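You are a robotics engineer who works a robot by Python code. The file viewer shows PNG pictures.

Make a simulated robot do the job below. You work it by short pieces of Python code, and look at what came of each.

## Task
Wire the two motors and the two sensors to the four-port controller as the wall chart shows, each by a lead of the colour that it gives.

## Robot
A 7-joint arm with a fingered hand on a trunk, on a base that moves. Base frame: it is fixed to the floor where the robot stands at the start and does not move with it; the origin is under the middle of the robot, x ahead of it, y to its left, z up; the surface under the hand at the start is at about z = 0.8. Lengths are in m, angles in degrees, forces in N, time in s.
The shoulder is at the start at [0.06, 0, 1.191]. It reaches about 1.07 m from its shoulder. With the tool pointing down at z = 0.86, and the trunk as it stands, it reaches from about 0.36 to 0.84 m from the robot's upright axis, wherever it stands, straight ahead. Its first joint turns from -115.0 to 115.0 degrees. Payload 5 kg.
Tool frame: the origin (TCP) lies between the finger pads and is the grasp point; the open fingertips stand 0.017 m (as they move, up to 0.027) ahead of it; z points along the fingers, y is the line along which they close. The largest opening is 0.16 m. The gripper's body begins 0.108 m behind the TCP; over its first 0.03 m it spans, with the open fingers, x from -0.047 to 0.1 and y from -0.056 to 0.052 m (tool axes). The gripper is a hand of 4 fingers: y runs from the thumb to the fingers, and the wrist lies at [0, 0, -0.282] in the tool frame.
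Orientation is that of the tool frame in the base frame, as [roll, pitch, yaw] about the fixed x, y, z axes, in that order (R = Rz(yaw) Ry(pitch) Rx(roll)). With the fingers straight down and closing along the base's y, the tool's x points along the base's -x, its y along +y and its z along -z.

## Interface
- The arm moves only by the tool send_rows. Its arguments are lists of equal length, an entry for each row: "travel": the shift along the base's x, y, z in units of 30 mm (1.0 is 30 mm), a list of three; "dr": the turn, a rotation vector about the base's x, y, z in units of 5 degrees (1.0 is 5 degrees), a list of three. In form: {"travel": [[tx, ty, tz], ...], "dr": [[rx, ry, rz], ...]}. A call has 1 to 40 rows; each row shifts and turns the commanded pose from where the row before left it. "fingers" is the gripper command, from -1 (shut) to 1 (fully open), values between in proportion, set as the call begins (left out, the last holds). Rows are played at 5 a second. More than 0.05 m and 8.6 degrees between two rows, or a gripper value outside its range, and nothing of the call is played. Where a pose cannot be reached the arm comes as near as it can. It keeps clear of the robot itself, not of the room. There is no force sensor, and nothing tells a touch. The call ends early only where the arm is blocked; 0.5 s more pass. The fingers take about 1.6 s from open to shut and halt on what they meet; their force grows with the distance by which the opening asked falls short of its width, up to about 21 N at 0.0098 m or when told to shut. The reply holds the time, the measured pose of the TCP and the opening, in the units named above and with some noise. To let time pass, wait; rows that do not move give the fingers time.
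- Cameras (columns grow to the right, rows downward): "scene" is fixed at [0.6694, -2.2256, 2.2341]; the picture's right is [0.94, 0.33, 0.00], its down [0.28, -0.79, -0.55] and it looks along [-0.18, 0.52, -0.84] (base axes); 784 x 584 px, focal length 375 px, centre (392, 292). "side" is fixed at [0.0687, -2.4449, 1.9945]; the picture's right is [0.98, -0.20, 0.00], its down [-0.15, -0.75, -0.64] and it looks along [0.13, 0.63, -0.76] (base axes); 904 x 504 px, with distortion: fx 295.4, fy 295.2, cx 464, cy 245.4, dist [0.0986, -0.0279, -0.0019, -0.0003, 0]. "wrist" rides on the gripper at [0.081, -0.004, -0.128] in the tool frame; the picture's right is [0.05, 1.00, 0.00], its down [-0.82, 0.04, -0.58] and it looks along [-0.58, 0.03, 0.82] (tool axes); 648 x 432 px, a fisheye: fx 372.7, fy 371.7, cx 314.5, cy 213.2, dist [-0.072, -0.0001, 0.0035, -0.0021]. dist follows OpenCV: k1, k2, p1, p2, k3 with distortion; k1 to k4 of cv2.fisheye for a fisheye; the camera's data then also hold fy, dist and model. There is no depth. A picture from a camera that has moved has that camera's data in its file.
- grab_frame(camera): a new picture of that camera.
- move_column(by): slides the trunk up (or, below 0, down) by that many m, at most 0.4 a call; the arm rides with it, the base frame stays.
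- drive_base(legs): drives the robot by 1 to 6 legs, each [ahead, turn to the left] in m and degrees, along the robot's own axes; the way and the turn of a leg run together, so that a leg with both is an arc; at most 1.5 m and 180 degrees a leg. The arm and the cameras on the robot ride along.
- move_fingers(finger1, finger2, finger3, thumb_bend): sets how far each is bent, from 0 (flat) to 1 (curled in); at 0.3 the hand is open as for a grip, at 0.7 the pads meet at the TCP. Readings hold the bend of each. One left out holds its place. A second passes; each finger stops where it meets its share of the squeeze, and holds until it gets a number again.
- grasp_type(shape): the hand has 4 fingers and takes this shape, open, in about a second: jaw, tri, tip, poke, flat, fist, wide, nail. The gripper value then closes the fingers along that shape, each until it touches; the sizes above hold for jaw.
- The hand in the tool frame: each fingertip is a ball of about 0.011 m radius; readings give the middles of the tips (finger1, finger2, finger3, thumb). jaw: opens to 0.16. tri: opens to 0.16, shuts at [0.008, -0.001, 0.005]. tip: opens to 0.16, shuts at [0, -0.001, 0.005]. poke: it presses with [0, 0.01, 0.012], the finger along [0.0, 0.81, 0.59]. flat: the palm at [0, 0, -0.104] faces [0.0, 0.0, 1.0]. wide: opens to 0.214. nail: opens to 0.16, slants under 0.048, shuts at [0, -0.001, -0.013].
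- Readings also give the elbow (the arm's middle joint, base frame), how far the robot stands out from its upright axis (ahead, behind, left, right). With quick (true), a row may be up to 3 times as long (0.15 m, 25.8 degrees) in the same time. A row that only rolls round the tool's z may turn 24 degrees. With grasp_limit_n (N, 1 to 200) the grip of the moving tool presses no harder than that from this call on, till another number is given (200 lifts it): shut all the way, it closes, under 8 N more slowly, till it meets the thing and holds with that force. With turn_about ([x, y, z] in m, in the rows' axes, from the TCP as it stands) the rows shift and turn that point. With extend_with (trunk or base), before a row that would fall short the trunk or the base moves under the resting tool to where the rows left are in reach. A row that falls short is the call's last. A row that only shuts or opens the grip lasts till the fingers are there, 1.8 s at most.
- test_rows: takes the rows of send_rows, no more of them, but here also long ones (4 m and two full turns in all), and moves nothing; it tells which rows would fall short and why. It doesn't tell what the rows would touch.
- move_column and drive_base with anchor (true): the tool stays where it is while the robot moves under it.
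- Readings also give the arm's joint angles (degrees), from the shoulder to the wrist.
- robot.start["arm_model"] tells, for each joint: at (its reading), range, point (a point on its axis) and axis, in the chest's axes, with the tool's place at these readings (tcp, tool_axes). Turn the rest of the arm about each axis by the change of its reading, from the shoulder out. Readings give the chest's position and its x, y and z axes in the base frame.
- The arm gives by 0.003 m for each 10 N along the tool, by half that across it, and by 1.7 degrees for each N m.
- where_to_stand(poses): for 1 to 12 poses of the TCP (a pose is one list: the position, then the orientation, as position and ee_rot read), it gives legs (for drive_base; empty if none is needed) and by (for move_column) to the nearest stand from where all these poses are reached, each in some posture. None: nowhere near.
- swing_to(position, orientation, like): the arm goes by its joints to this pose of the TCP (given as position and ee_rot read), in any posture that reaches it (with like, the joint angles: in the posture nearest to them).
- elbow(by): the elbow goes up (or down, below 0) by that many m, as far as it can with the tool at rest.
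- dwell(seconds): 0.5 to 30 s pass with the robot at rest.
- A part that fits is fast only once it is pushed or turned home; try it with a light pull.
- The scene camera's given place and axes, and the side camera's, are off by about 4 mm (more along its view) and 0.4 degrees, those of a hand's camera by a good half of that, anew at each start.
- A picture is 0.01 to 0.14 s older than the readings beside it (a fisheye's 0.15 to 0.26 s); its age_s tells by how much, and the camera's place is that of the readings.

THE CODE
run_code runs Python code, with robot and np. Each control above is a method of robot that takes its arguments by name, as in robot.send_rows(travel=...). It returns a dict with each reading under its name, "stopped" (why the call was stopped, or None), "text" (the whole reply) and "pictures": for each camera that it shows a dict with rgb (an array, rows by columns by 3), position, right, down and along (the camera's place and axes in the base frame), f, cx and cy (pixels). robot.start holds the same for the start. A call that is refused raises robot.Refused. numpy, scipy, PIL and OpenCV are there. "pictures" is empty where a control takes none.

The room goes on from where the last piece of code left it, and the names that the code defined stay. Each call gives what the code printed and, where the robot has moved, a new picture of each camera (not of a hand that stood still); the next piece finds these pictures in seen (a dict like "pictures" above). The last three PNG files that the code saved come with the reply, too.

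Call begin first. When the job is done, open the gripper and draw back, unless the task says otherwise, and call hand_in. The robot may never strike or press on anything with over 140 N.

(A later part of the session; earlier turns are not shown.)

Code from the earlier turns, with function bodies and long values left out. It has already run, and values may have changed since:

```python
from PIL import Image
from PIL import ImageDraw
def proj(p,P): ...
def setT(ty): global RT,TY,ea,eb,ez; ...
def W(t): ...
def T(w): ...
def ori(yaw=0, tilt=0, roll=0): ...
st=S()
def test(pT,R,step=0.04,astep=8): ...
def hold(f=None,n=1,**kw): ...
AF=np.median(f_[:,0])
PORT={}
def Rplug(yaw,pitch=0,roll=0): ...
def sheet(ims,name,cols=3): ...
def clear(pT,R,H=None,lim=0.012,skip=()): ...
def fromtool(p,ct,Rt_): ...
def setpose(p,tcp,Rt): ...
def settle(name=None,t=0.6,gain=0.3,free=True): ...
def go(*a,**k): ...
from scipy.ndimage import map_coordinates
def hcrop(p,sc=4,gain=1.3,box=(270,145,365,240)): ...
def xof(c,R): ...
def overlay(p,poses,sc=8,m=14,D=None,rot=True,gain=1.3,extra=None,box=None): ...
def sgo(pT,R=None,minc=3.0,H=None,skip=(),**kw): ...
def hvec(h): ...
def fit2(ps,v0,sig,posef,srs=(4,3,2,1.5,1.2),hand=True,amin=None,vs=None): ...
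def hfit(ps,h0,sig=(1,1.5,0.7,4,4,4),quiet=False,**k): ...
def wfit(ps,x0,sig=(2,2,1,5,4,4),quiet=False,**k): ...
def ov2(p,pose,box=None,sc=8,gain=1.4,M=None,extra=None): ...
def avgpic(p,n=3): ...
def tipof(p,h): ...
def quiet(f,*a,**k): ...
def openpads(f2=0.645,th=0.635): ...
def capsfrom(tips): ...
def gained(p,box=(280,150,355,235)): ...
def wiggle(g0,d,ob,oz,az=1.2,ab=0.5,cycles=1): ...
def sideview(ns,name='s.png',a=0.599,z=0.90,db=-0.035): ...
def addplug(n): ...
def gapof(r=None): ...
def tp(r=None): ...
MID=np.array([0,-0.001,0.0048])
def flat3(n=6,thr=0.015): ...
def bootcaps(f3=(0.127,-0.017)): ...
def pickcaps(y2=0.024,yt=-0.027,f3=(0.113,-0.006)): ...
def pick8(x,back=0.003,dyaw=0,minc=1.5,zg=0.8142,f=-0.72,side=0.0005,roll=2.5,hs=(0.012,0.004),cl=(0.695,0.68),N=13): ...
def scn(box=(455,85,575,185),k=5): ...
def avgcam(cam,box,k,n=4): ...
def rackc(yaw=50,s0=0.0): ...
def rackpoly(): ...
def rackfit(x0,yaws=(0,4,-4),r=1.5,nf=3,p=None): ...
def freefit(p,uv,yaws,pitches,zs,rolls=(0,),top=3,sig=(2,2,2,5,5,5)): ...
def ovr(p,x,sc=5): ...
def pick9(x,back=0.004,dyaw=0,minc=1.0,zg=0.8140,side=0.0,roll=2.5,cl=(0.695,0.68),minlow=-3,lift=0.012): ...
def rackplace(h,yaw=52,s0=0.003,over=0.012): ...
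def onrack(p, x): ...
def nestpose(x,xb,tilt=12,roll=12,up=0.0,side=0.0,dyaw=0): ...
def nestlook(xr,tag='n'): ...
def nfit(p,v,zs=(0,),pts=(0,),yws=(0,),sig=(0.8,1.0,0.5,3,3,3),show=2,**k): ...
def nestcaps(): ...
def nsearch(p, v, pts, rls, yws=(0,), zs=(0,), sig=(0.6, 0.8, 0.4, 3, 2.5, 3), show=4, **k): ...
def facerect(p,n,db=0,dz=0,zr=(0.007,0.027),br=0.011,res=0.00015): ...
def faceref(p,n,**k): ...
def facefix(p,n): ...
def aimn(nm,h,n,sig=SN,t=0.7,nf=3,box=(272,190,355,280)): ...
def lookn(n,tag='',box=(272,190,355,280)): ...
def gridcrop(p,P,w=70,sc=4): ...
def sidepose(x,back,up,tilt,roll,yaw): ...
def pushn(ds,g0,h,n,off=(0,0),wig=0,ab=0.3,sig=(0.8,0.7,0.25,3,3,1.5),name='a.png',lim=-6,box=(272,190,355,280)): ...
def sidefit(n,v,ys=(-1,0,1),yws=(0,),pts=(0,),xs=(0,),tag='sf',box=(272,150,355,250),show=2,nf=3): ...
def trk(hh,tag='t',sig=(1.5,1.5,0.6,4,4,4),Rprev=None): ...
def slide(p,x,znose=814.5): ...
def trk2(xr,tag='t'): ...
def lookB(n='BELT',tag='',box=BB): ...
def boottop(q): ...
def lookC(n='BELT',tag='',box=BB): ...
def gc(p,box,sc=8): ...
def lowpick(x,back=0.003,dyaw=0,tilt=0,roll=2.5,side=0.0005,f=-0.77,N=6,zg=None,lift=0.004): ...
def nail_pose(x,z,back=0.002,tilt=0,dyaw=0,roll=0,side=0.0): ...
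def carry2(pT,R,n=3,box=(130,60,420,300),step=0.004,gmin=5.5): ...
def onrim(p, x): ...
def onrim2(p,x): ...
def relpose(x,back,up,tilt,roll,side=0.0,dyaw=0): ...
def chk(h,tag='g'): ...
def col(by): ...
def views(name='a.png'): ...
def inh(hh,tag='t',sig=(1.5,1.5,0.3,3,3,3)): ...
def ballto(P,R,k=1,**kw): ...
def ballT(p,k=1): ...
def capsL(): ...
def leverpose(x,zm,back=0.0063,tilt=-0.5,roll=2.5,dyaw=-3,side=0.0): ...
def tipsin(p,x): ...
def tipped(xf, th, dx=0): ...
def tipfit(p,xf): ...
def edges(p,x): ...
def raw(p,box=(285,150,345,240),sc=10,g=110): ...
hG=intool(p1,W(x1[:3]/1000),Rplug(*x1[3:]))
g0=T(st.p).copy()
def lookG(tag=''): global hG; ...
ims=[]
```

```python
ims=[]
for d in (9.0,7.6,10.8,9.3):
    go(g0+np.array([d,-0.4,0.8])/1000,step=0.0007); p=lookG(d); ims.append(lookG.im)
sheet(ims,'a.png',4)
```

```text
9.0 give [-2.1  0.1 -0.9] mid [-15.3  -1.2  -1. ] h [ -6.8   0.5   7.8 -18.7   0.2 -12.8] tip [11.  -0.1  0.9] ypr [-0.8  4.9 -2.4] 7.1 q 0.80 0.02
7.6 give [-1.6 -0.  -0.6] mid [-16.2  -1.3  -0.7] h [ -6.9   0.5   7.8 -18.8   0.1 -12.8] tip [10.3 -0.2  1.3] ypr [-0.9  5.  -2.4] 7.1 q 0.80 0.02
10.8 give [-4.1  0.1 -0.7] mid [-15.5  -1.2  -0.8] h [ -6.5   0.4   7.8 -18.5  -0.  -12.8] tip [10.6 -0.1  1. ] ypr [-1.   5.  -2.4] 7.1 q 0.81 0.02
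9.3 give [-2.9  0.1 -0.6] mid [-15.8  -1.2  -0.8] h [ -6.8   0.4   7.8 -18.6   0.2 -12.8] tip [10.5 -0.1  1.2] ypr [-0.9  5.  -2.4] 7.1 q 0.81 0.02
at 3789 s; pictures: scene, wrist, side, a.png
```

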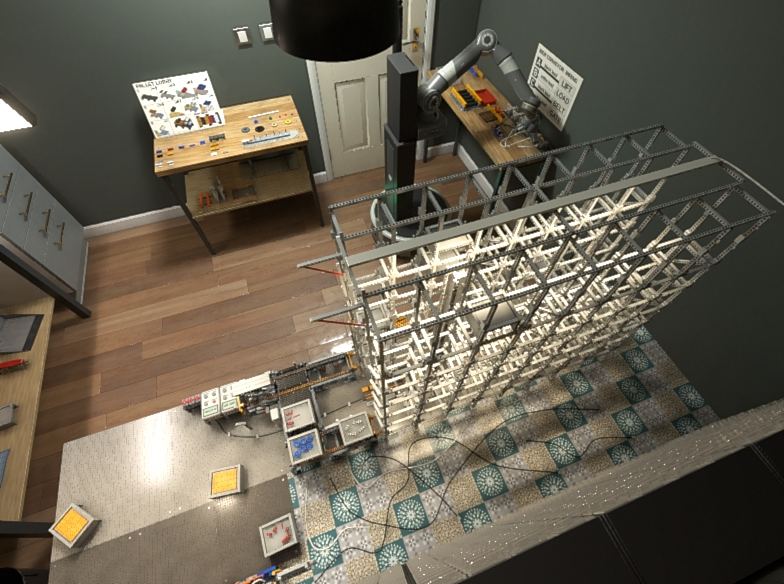

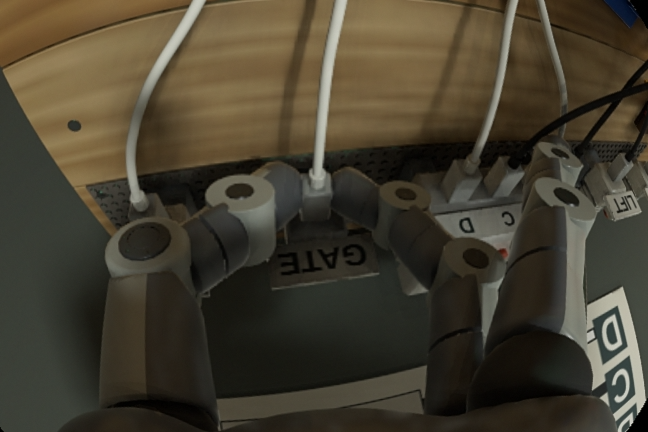

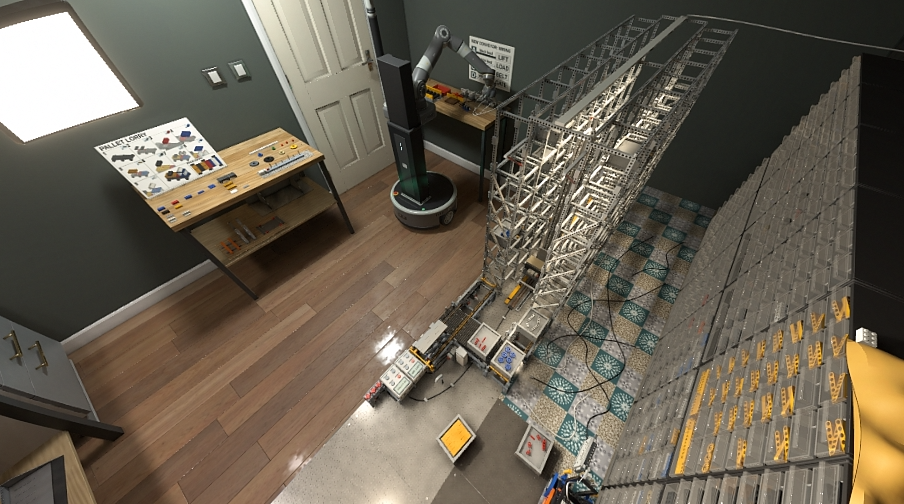

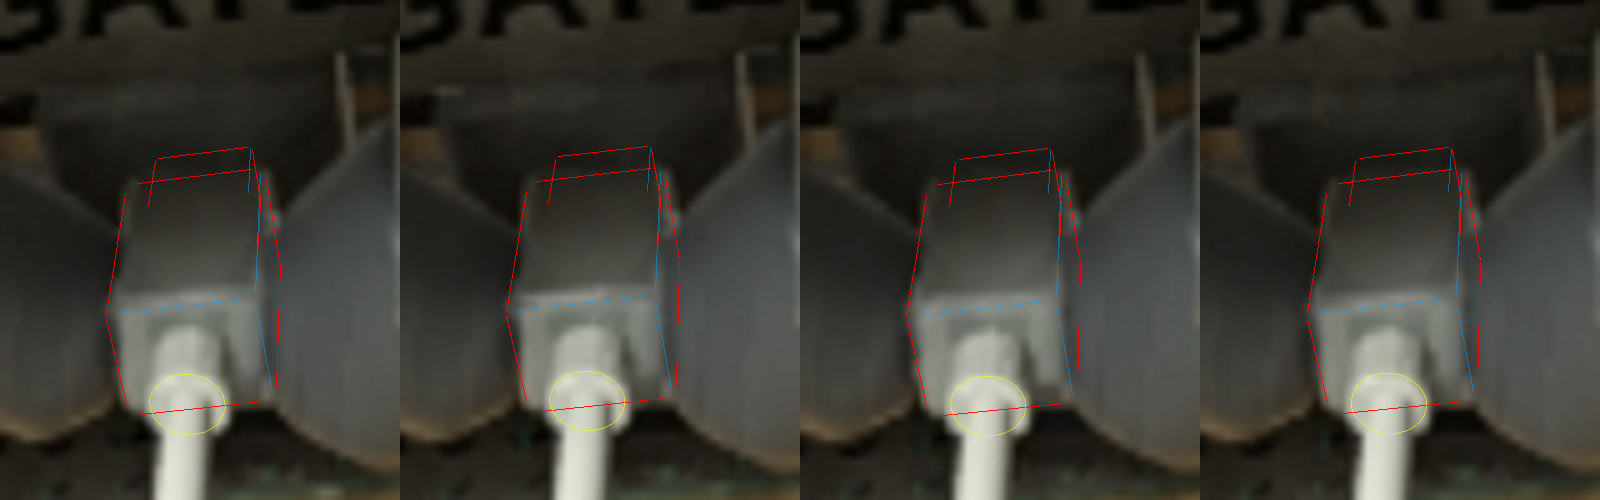

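```python
go(g0+np.array([8.6,-0.2,0.6])/1000,step=0.0007)
hold(None,1,grasp_limit_n=200)
r=openpads(); print(tp())
p=lookG('open'); ims=[lookG.im,lookG.raw]
sgo(T(st.p)+[-0.003,-0.002,0.012],step=0.003,minc=1); sgo(T(st.p)+[-0.015,-0.004,0.05],step=0.008,minc=2)
addplug('GATE')
sheet(ims,'a.png',2)
```

```text
f2 [23.2  6. ] th [-27.    4.3] dist 50.2 ang 1.9 bend [0.0, 0.64, 0.01, 0.62]
open give [-0.2  0.6 -0.9] mid [-13.8  -0.5  -1.2] h [ -6.   -0.1   7.7 -18.5  -0.  -13.5] tip [11.7 -0.   0.4] ypr [-1.1  5.2 -3.1] 26.2 q 0.81 0.01
clear {'f3/buttons': 5.7, 'f2/GATE': 5.1, 'th/GATE': 6.1, 'f2/GATElab': 5.4, 'th/GATElab': 6.5}
clear {'f2/GATE': 6.7, 'f2/GATElab': 5.8, 'th/GATElab': 6.5}
at 3797 s; pictures: scene, wrist, side, a.png
```

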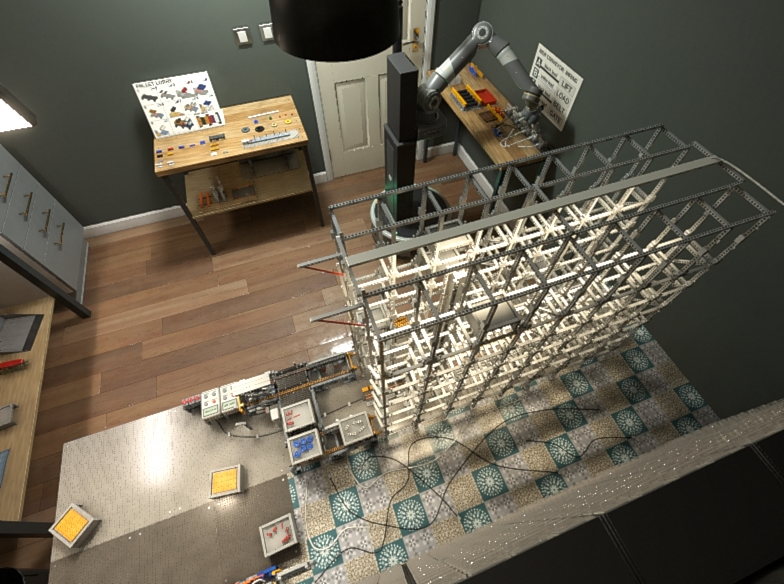

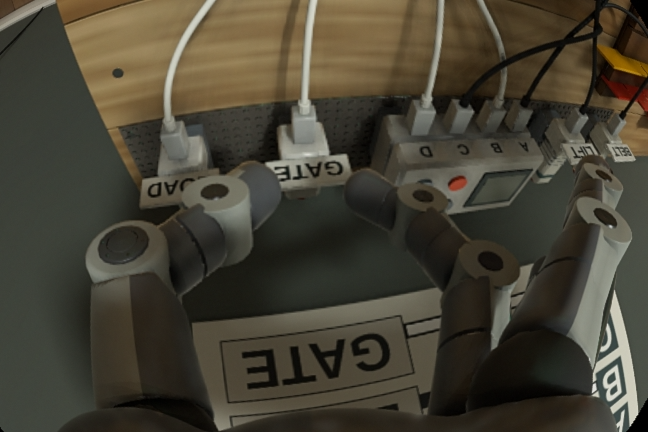

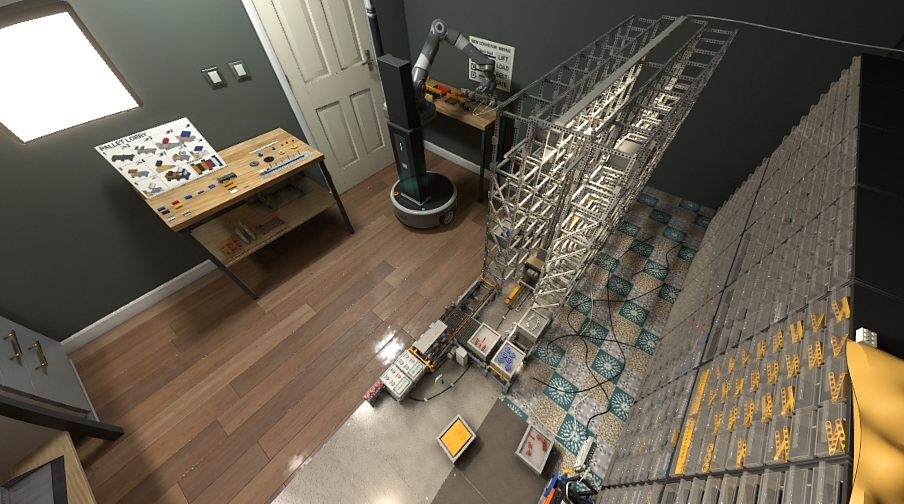

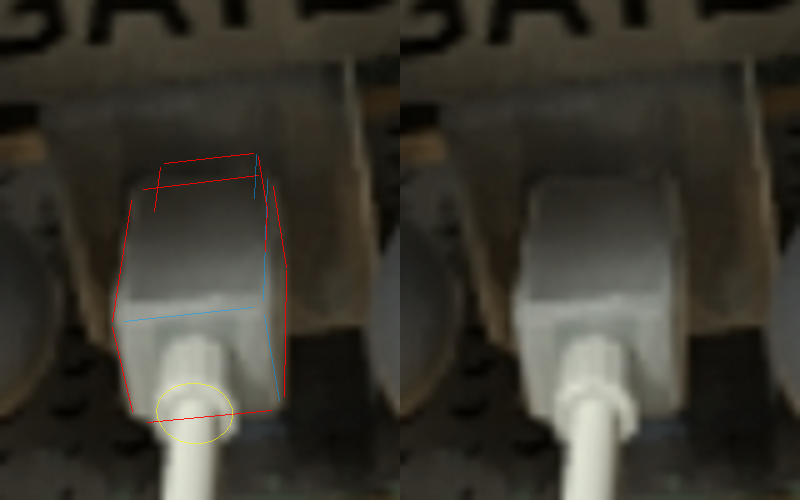

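```python
sgo([0.55,T(st.p)[1],0.94],ori(0,5,2),step=0.02,minc=3); hold(0.3,4,grasp_limit_n=200)
sideview(['LOAD','GATE','D','C','B','A'],'a.png')
sideview(['LIFT','BELT'],'b.png')
```

```text
clear {'th/buttons': 8.0}
clear {'th/buttons': 7.9}
at 3817 s; pictures: scene, wrist, side, a.png, b.png
```

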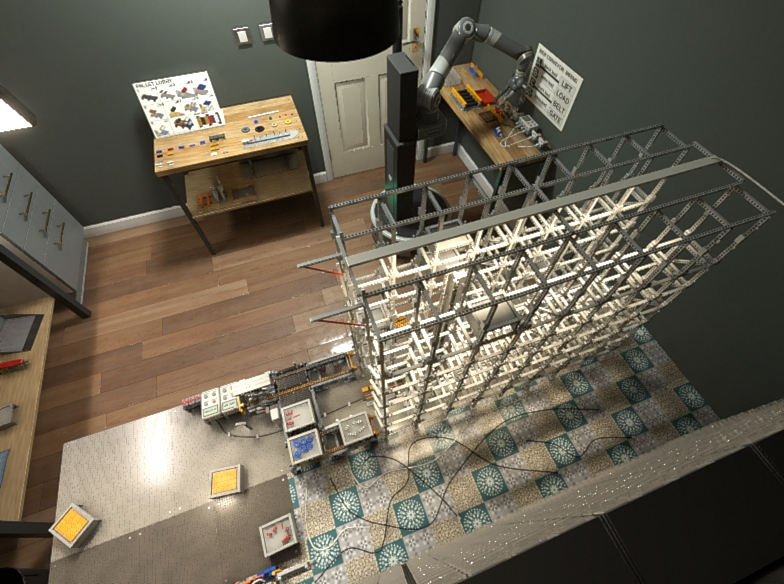

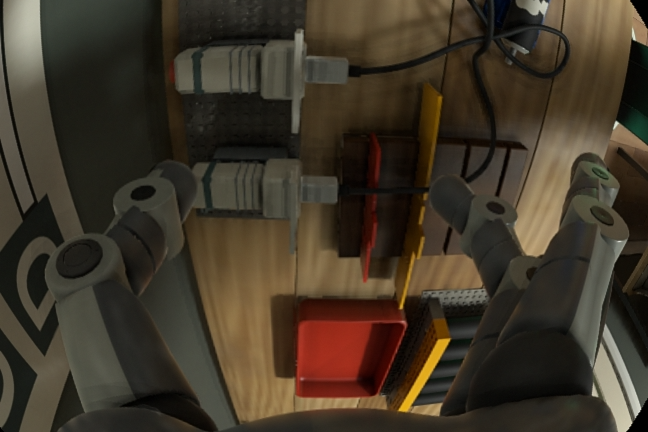

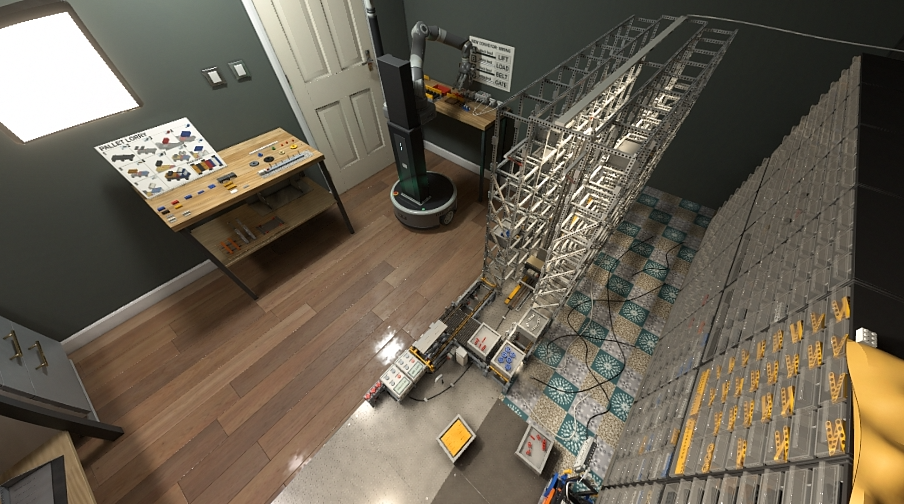

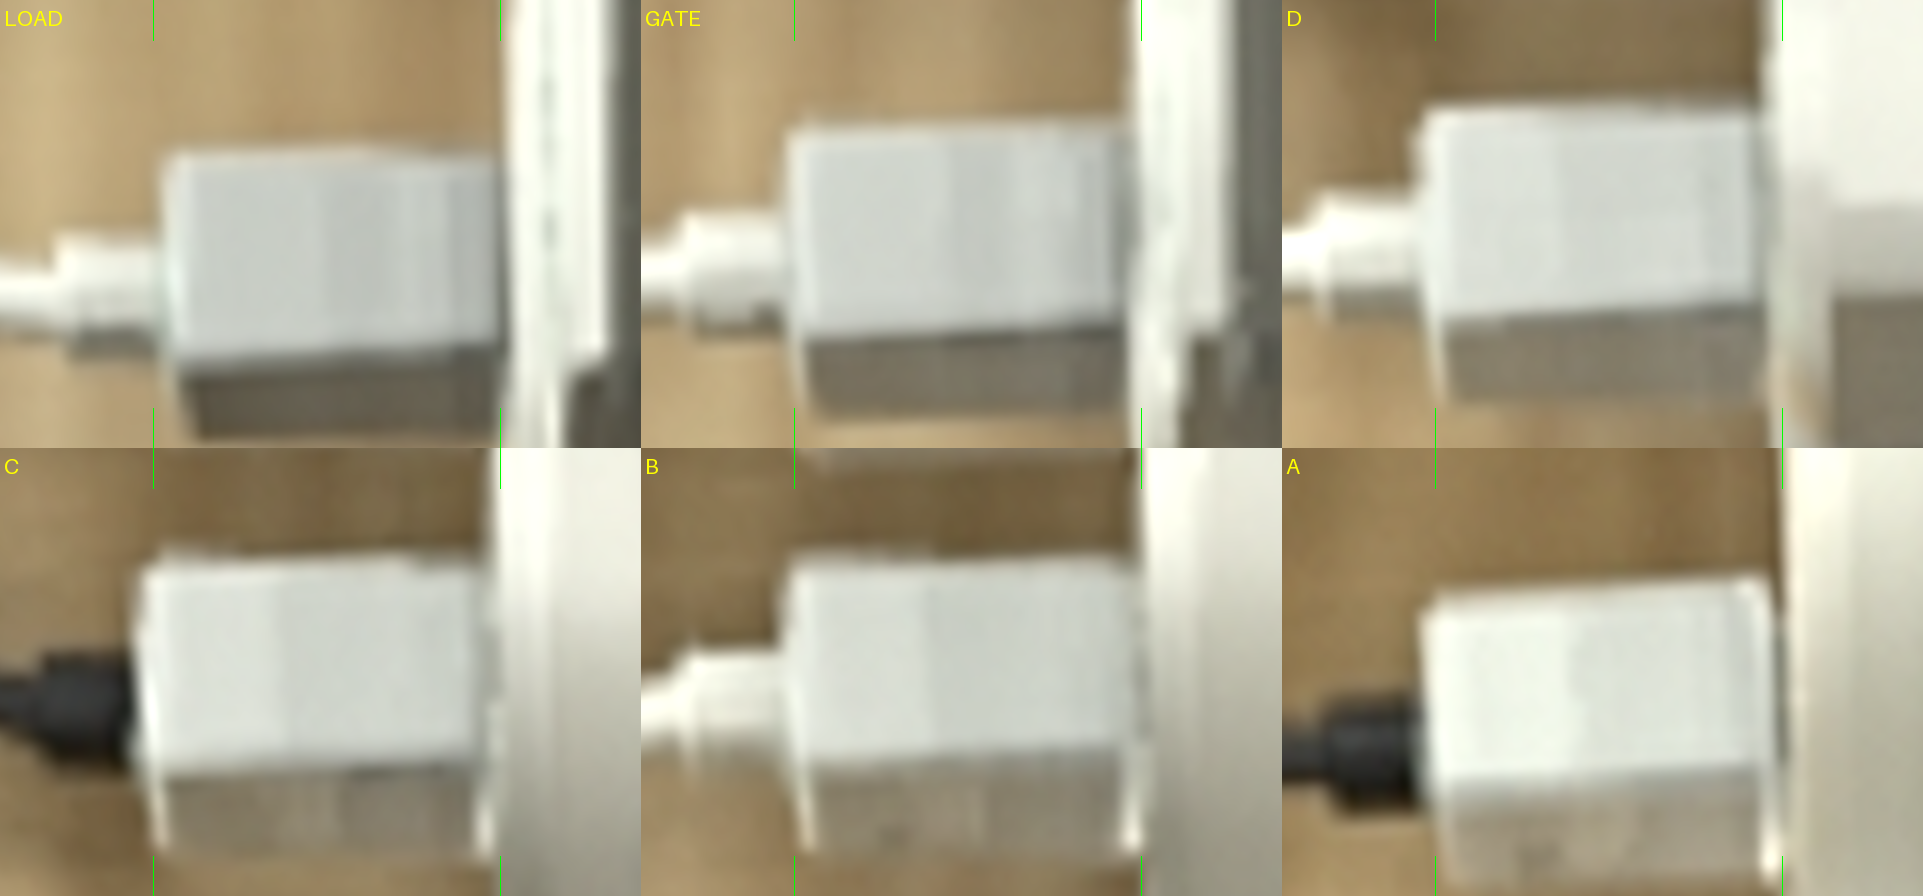

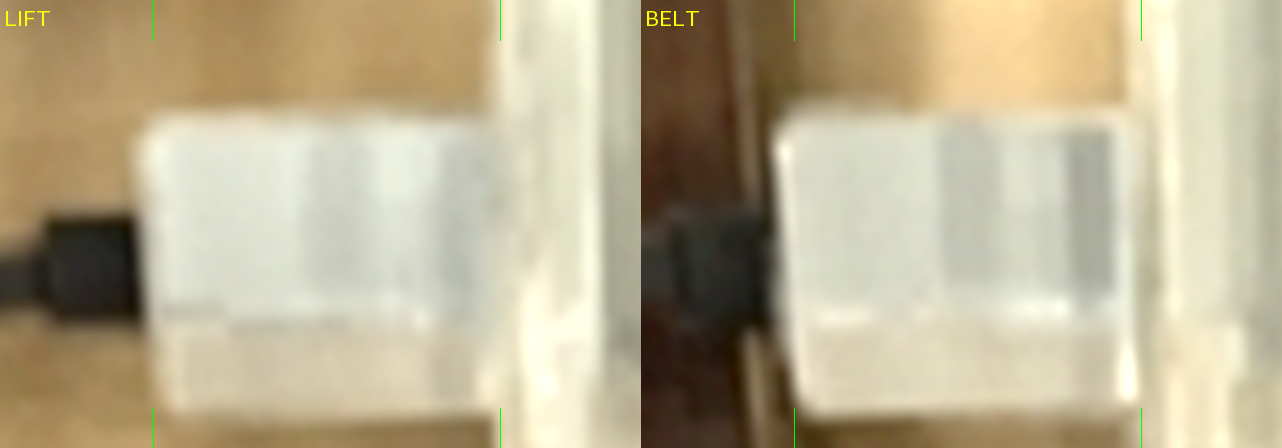

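```python
def standout(p,n):
    zt=PORT[n][2]+0.0045; aa=np.arange(0.578,0.612,0.00005)
    def prof(b0,b1):
        bb=PORT[n][1]+np.linspace(b0,b1,7)/1000; P=np.stack([aa[None]+0*bb[:,None],bb[:,None]+0*aa[None],zt+0*aa[None]+0*bb[:,None]],-1); uv=proj(p,P@RT.T)
        return map_coordinates(p['rgb'][...,2].astype(float),[uv[...,1],uv[...,0]],order=3).mean(0)
    def edge(pr,c,w=0.0025):
        m=np.abs(aa-c)<w; g=np.gradient(pr)*m; k=np.argmax(g); ww=np.clip(g-0.5*g[k],0,None); return (aa*ww).sum()/ww.sum()*1000
    r1=edge(prof(3.5,5),AF-0.022); r2=edge(prof(-6.5,-5.5),AF-0.022); f=edge(prof(9,11),AF)
    return f-r1,f-r2,f
R90=ori(90,0,0); M={n:[] for n in 'ABCD'}; PS=[]
for bq in (-0.395,-0.42,-0.445,-0.47):
    for aq in (0.5995,0.602):
        sgo([aq,bq,0.903],R90,step=0.02,minc=4); p=avgpic(quiet(settle,'sv'),4); PS.append(p)
        for n in 'ABCD':
            if -0.015<PORT[n][1]-bq<0.075: M[n].append(standout(p,n))
for n in 'ABCD': a=np.array(M[n]); print(n,len(a),np.round(a.mean(0),2),np.round(a.std(0),2))
ims=[]
for p in PS[2:4]:
    c=proj(p,W(np.r_[0.597,-0.411,0.84])).astype(int); ims.append(Image.fromarray(p['rgb']).crop((c[0]-45,c[1]-110,c[0]+45,c[1]+100)).resize((90*5,210*5),Image.BICUBIC))
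sheet(ims,'a.png',2)
```

```text
A 4 [ 22.83  22.82 606.21] [0.19 0.22 0.65]
B 8 [ 22.12  21.99 605.92] [0.18 0.32 0.57]
C 6 [ 21.69  21.76 606.02] [0.19 0.26 0.67]
D 4 [ 21.8   21.71 605.84] [0.17 0.38 0.28]
at 3828 s; pictures: scene, wrist, side, a.png
```

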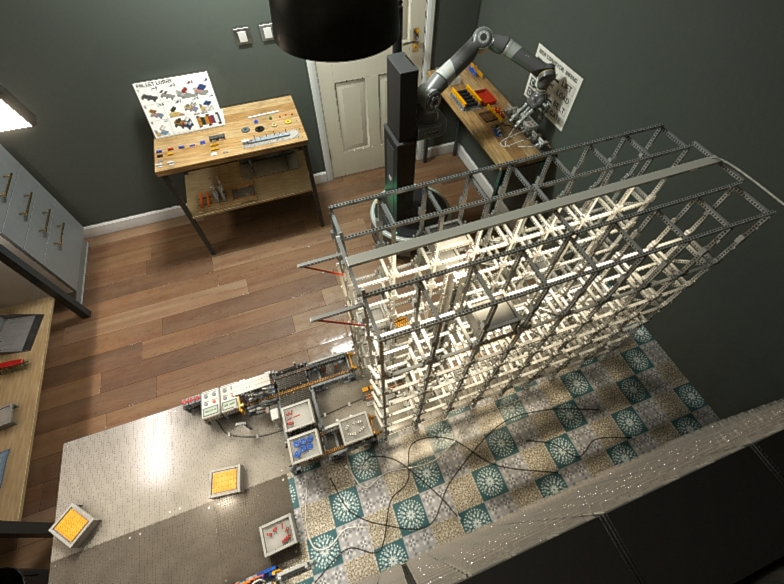

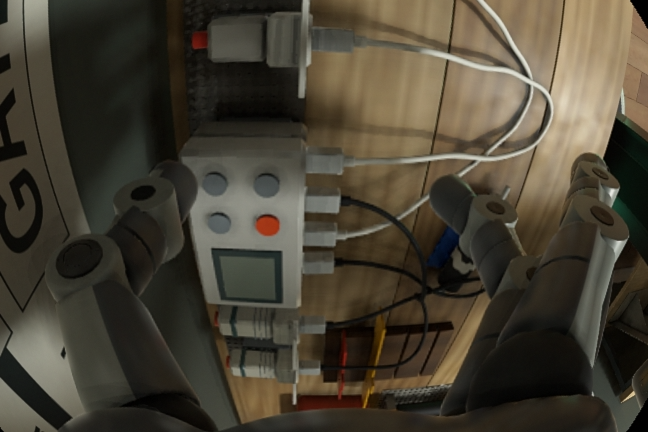

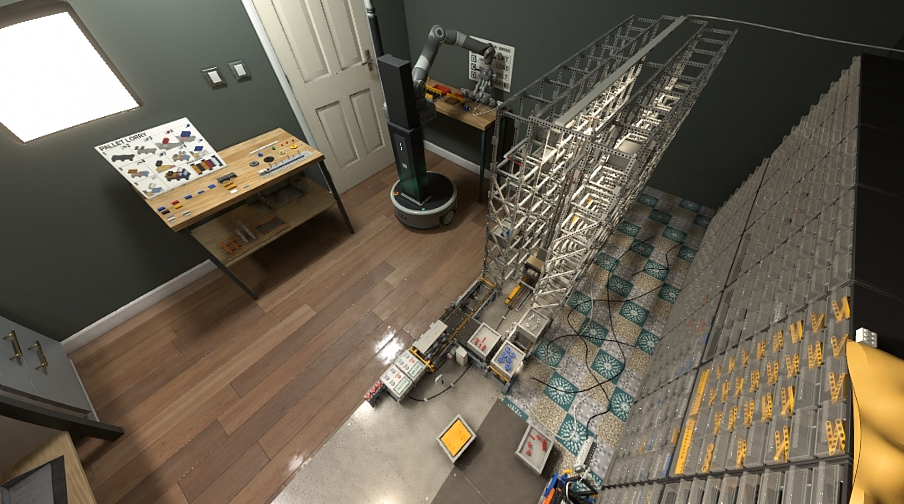

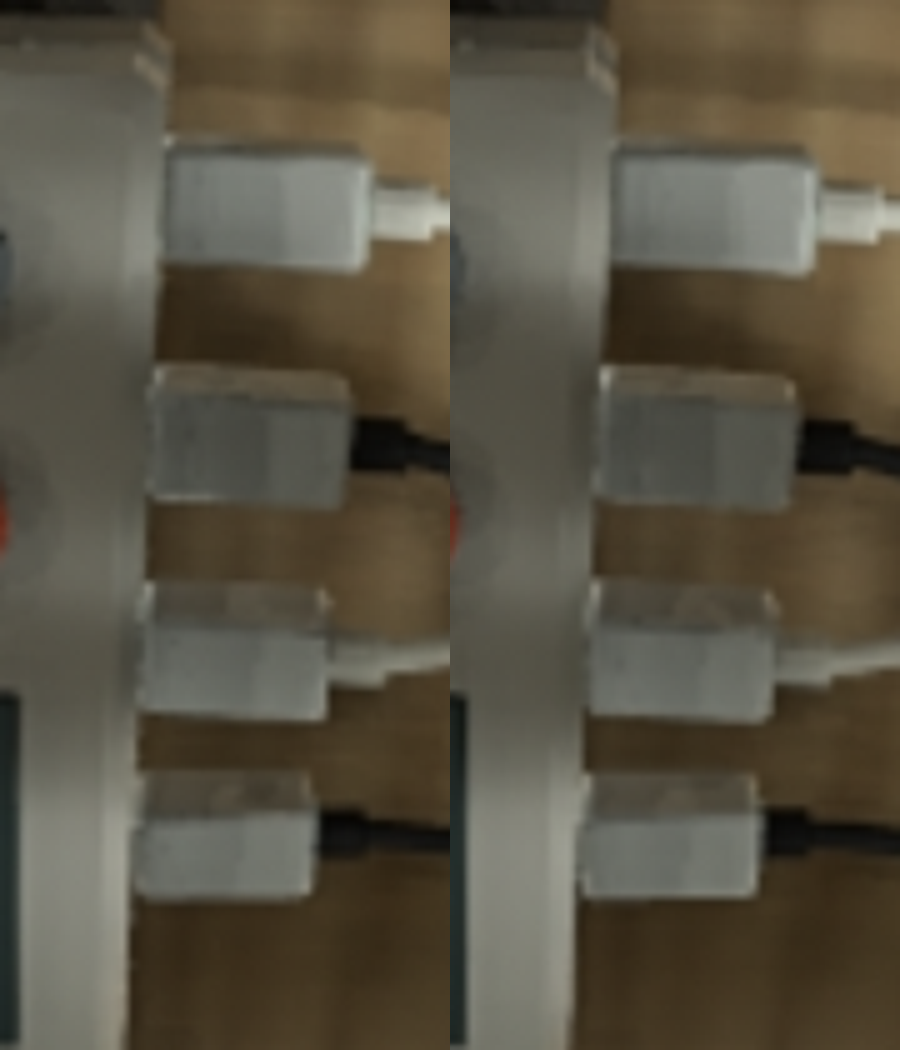

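```python
def rectif(p,n,sc=16,a0=0.578,a1=0.612):
    aa=np.arange(a0,a1,0.001/sc); bb=PORT[n][1]+np.arange(0.013,-0.013,-0.001/sc); zt=PORT[n][2]+0.005
    P=np.stack([aa[None]+0*bb[:,None],bb[:,None]+0*aa[None],zt+0*aa[None]+0*bb[:,None]],-1); uv=proj(p,P@RT.T)
    I=np.stack([map_coordinates(p['rgb'][...,k].astype(float),[uv[...,1],uv[...,0]],order=3) for k in range(3)],-1); I=(I/np.percentile(I,99)).clip(0,1)**0.8*255
    im=Image.fromarray(I.astype(np.uint8)); ImageDraw.Draw(im).text((4,4),n,fill=(255,255,0),font_size=22); return im
def survey(ns,dbs=(0.0,0.012),aqs=(0.6005,0.6025),z=0.903):
    out={}; ims=[]
    for n in ns:
        m=[]; pp=[]
        for db in dbs:
            for aq in aqs:
                sgo([aq,PORT[n][1]+db,z],R90,step=0.02,minc=4); p=avgpic(quiet(settle,'sv'),4); m.append(standout(p,n)); pp.append(p)
        a=np.array(m); print(n,np.round(a.mean(0),2),np.round(a.std(0),2),'cam a',np.round([T(p['position'])[0] for p in pp],4)); out[n]=pp; ims.append(rectif(pp[1],n,sc=14))
    return out,ims
SV,ims=survey(['LOAD','GATE','D','C','B','A','LIFT','BELT'])
sheet(ims,'a.png',4)
```

```text
LOAD [ 21.25  20.36 605.56] [1.02 0.59 0.39] cam a [0.6056 0.6076 0.6065 0.6083]
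GATE [ 21.91  21.52 607.1 ] [1.08 0.9  0.67] cam a [0.6055 0.6075 0.6052 0.6074]
D [ 21.87  21.76 606.42] [0.21 0.4  0.24] cam a [0.6055 0.6082 0.6064 0.608 ]
C [ 21.84  21.75 605.8 ] [0.25 0.33 0.32] cam a [0.606  0.6076 0.6057 0.6075]
B [ 21.9   21.64 605.8 ] [0.29 0.23 0.32] cam a [0.6066 0.6083 0.6067 0.6078]
A [ 22.9   22.54 606.12] [0.07 0.18 0.29] cam a [0.6052 0.6071 0.6061 0.608 ]
LIFT [ 22.05  21.65 606.53] [0.32 0.48 0.27] cam a [0.6055 0.6077 0.6054 0.6069]
BELT [ 21.97  21.57 606.35] [0.19 0.29 0.12] cam a [0.6057 0.6071 0.6059 0.6081]
at 3869 s; pictures: scene, wrist, side, a.png
```

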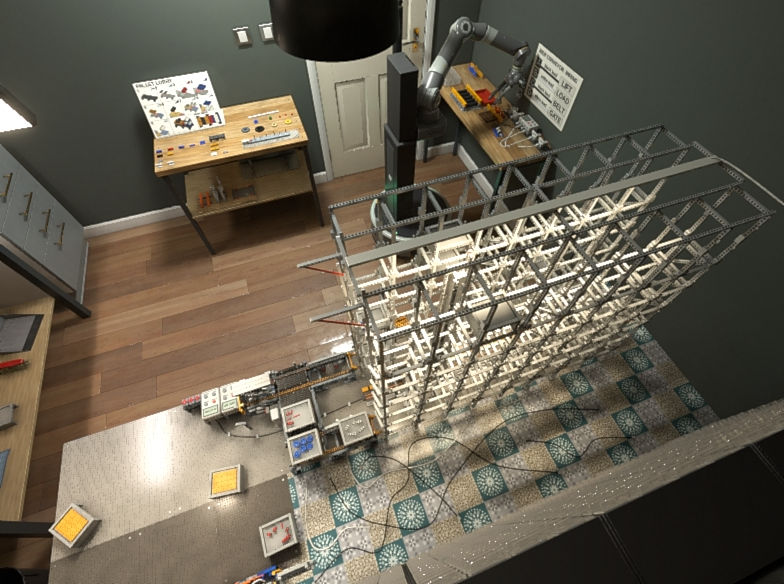

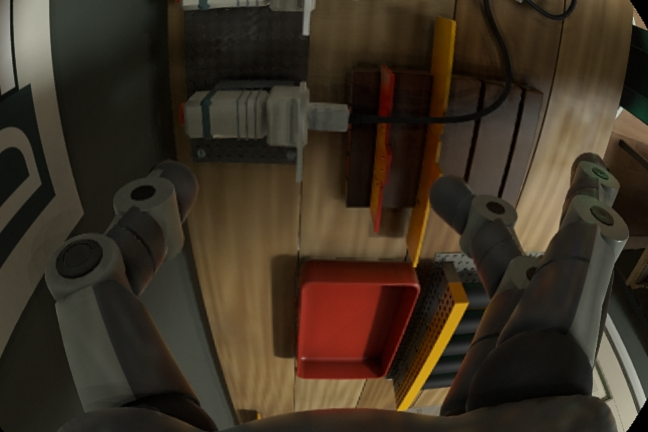

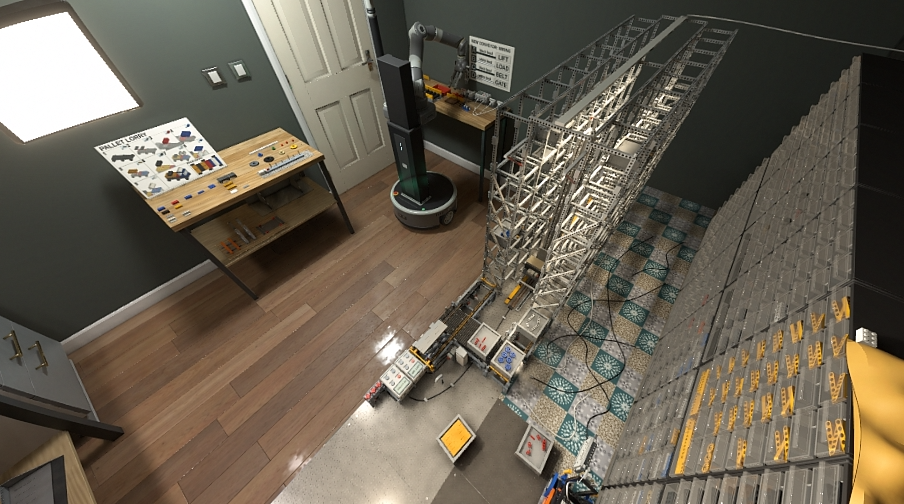

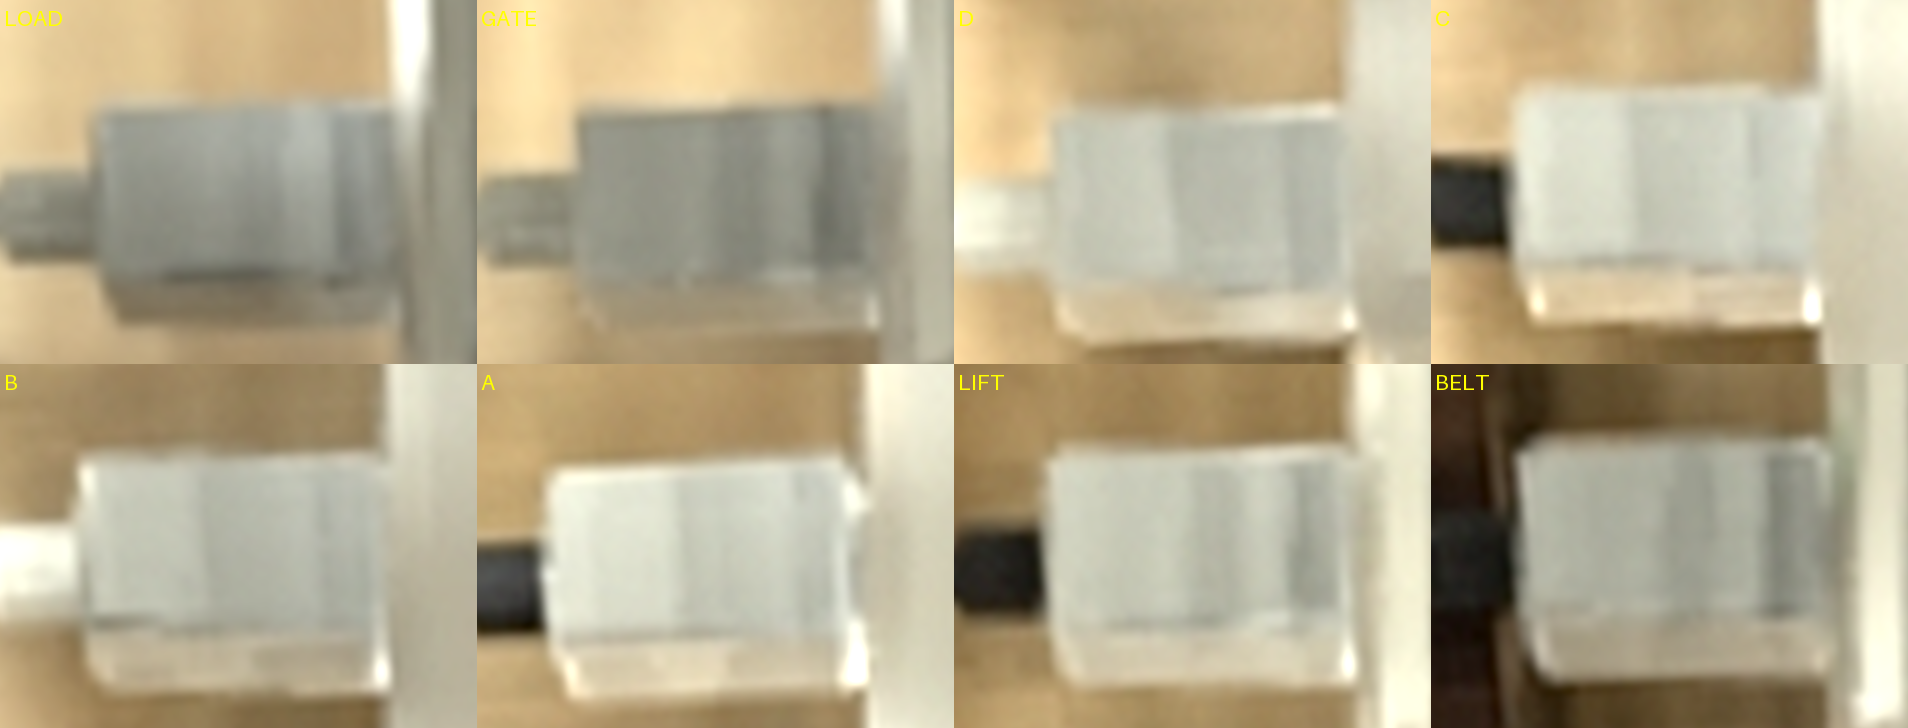

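```python
xA_=np.array([594.5,PORT['A'][1]*1000,PORT['A'][2]*1000,0,0,0])
rearA=np.array([0.5836,PORT['A'][1],PORT['A'][2]])
def ftips(gap):
    return np.array([[0.030,0.1105,-0.004],[0,0.011+gap/2000,0.0065],[-0.030,0.1105,-0.004],[0,-0.013-gap/2000,0.0042]])
for tl in (-10,-20):
  for rl in (22,27,32):
    Rf=ori(180,tl,rl); g=rearA+[-0.009,0,0]-T(Rf@MID)
    print(tl,rl,'cam',np.round(g+T(Rf@np.array([0.081,-0.004,-0.128])),3),clear(g,Rf,capsfrom(ftips(7)),lim=0.009,skip=('plA','btA')))
    print('    open',clear(g+[-0.004,0,0],Rf,capsfrom(ftips(11)),lim=0.003,skip=('plA',)))
```

```text
-10 22 cam [ 0.631 -0.313  0.97 ] {'f2/plB': 0.2, 'f2/btB': -0.9}
    open {'th/btA': 3.0, 'f2/btB': 0.2}
-10 27 cam [ 0.631 -0.301  0.964] {'th/btLIFT': 8.9, 'f2/plB': 0.8, 'f2/btB': 0.1}
    open {'th/btA': 2.8, 'f2/btB': 0.8}
-10 32 cam [ 0.631 -0.291  0.958] {'th/plLIFT': 6.4, 'th/btLIFT': 4.2, 'f2/plB': 1.1, 'f2/btB': 0.9}
    open {'th/btA': 2.7, 'f2/btB': 1.7}
-20 22 cam [ 0.605 -0.31   0.977] {'f2/plB': 0.3, 'f2/btB': -0.9}
    open {'f2/btB': 0.0}
-20 27 cam [ 0.605 -0.298  0.971] {'f2/plB': 0.6, 'f2/btB': 0.0}
    open {'th/btA': 2.9, 'f2/btB': 0.7}
-20 32 cam [ 0.605 -0.286  0.964] {'f2/plB': 0.9, 'f2/btB': 0.8}
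    open {'th/btA': 2.8, 'f2/btB': 1.6}
at 3869 s; pictures: none, as the robot has not moved
```

```python
sgo([0.56,-0.30,0.95],R90,step=0.02,minc=4)
hold(-0.84,5,grasp_limit_n=200); quiet(flat3,4); st.last=robot.move_fingers(finger1=0); print(tp(),gapof())
Rf=ori(180,-20,30); zt=T(Rf@np.array([0,0,1.0])); gF=rearA+[-0.013,0,0]-T(Rf@MID)
sgo([0.54,-0.33,0.96],ori(135,0,5),step=0.02,astep=7,minc=8); sgo([0.54,-0.33,0.95],ori(180,-10,15),step=0.02,astep=7,minc=8)
print(test(gF,Rf)[:100])
sgo(gF-zt*0.045,Rf,step=0.012,astep=4,minc=6)
p=avgpic(settle('A0'),4)
def homes(p,ns=('A','B','C'),sc=6,w=(55,50),aA=None):
    c=proj(p,W(np.r_[0.59,PORT['A'][1]-0.008,0.838])).astype(int); bx=(c[0]-w[0],c[1]-w[1],c[0]+w[0],c[1]+w[1])
    return overlay(gained(p),[(W(np.r_[(aA or 0.5945) if n=='A' else 0.59545,PORT[n][1:]]),Rplug(0)) for n in ns],sc=sc,box=bx,gain=1.0,rot=False)
homes(p,sc=8).save('a.png')
```

```text
f2 [15.8  6.2] th [-20.2   4.2] dist 36.1 ang 3.2 bend [0.02, 0.67, 0.0, 0.66] 12.0
every row is in reach
fingertips at the last pose, as now bent (base frame): [[0.751, 0.016, 0.926],
A0 T [ 0.5542 -0.3472  0.8775] dev [ 1.2  0.1 -0.2] rot [ 0.   0.2 -0.2] f2 [0.0005, 0.0158, 0.0062] th [0.0003, -0.0202, 0.0042] J [-60, 53, -65, 114, -139, -29, -101]
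at 3883 s; pictures: scene, wrist, side, a.png
```

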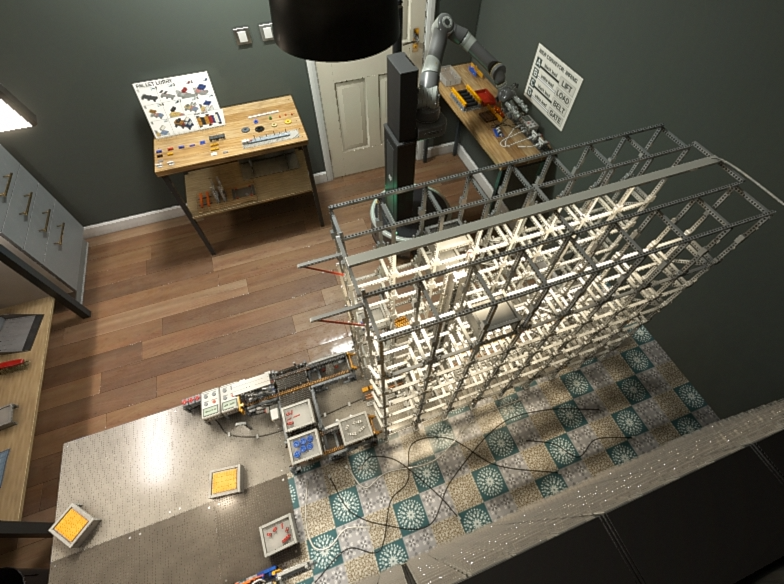

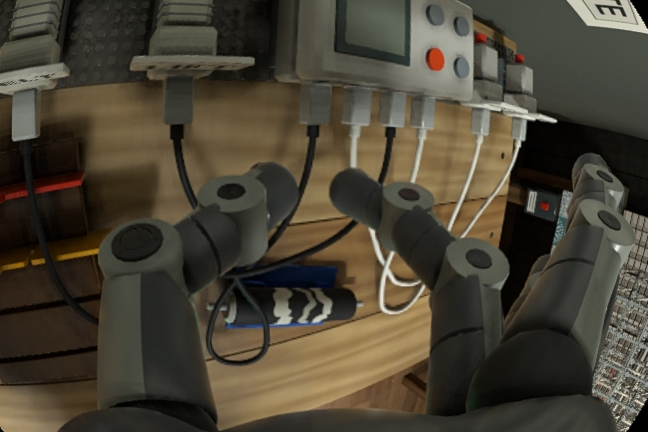

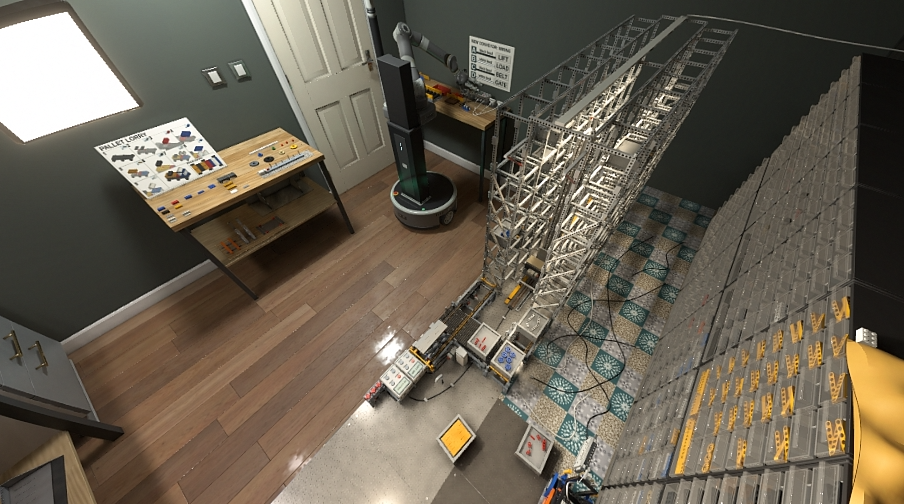

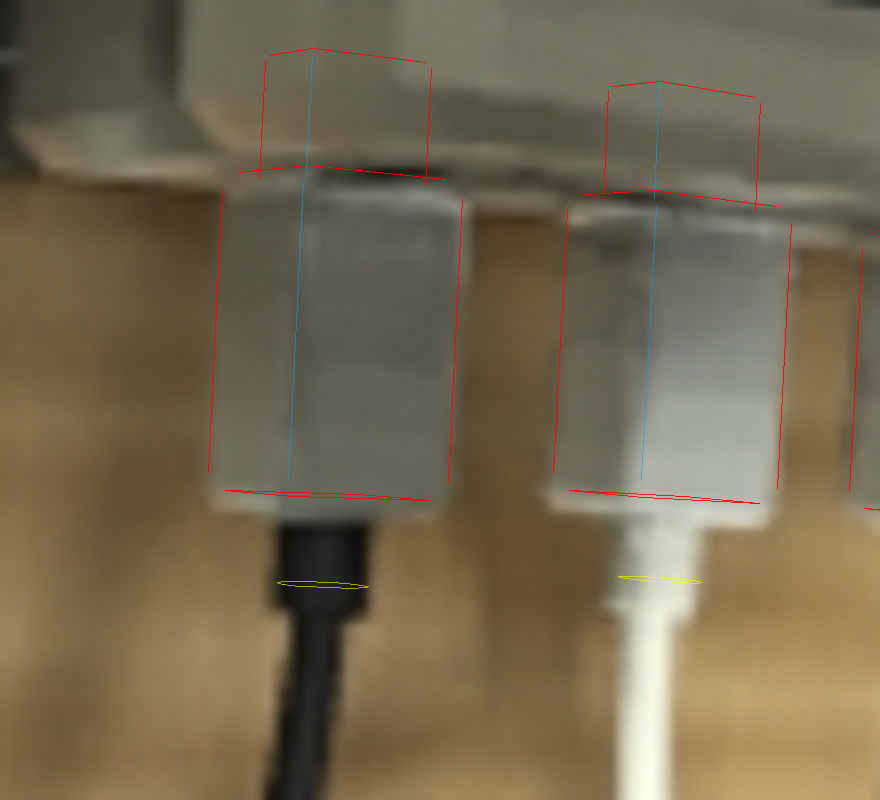

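```python
def rearedge(p,n,b0,b1,z,c):
    aa=np.arange(c-0.005,c+0.005,0.00005); bb=PORT[n][1]+np.linspace(b0,b1,7)/1000
    P=np.stack([aa[None]+0*bb[:,None],bb[:,None]+0*aa[None],PORT[n][2]+z+0*aa[None]+0*bb[:,None]],-1); uv=proj(p,P@RT.T)
    pr=map_coordinates(p['rgb'][...,2].astype(float),[uv[...,1],uv[...,0]],order=3).mean(0); g=np.gradient(pr); k=np.argmax(g); w=np.clip(g-0.5*g[k],0,None); return (aa*w).sum()/w.sum()*1000
def lookA(tag='',n=3):
    p=avgpic(quiet(settle,'A1',gain=0),n); setpose(p,p['meas'],p['Rt']); q=gained(p)
    xs_={}
    for nm,a0 in (('B',595.45),('A',594.6)):
        best=None
        for da in (0,-1.5,1.5):
            xx=wfit([q],[a0+da,PORT[nm][1]*1000,PORT[nm][2]*1000,0,0,0],sig=(2,1.5,0.05,1,0.05,1),amin=AF-0.003,quiet=True,srs=(3,2,1.5,1.2)); s=fit2.n/(fit2.med+0.15)
            if best is None or s>best[0]: best=(s,xx)
        xs_[nm]=best[1]
    sh=np.r_[xs_['B'][0]-595.45,(xs_['B'][1]+xs_['A'][1])/2-(PORT['A'][1]+PORT['B'][1])*500,0]/1000
    setpose(p,p['tcp']-W(sh),p['Rt']); p['give']=T(p['tcp']-st.p)*1000; p['mid']=(T(p['tcp']+p['Rt']@MID)-rearA)*1000
    print(tag,'give',np.round(p['give'],1),'mid-rear',np.round(p['mid'],1),'A-B %.2f'%(xs_['A'][0]-xs_['B'][0]),'yawA %.1f'%xs_['A'][3],'sh',np.round(sh*1000,1),gapof())
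    lookA.im=homes(p,sc=5); return p
p=lookA('0'); e=T(p['tcp']-st.p); ims=[lookA.im]
sgo(gF-zt*0.018-e,Rf,step=0.005,minc=1,skip=('plA','btA')); p=lookA('1'); e=T(p['tcp']-st.p); ims.append(lookA.im)
sgo(gF-zt*0.007-e,Rf,step=0.003,minc=0,skip=('plA','btA')); p=lookA('2'); e=T(p['tcp']-st.p); ims.append(lookA.im)
sheet(ims,'a.png',3)
```

```text
0 give [ 0.4  0.2 -0.1] mid-rear [-27.6  21.4  36.5] A-B -2.07 yawA -0.4 sh [ 0.4 -0.1  0. ] 12.0
1 give [ 1.8 -0.7  0.5] mid-rear [-17.8   7.6  15.2] A-B 1.85 yawA 0.8 sh [-2.2  0.4  0. ] 12.0
2 give [ 1.1 -1.1 -0.6] mid-rear [-16.1   2.9   4.6] A-B -1.76 yawA 0.2 sh [0.5 1.2 0. ] 12.0
at 3887 s; pictures: scene, wrist, side, a.png
```

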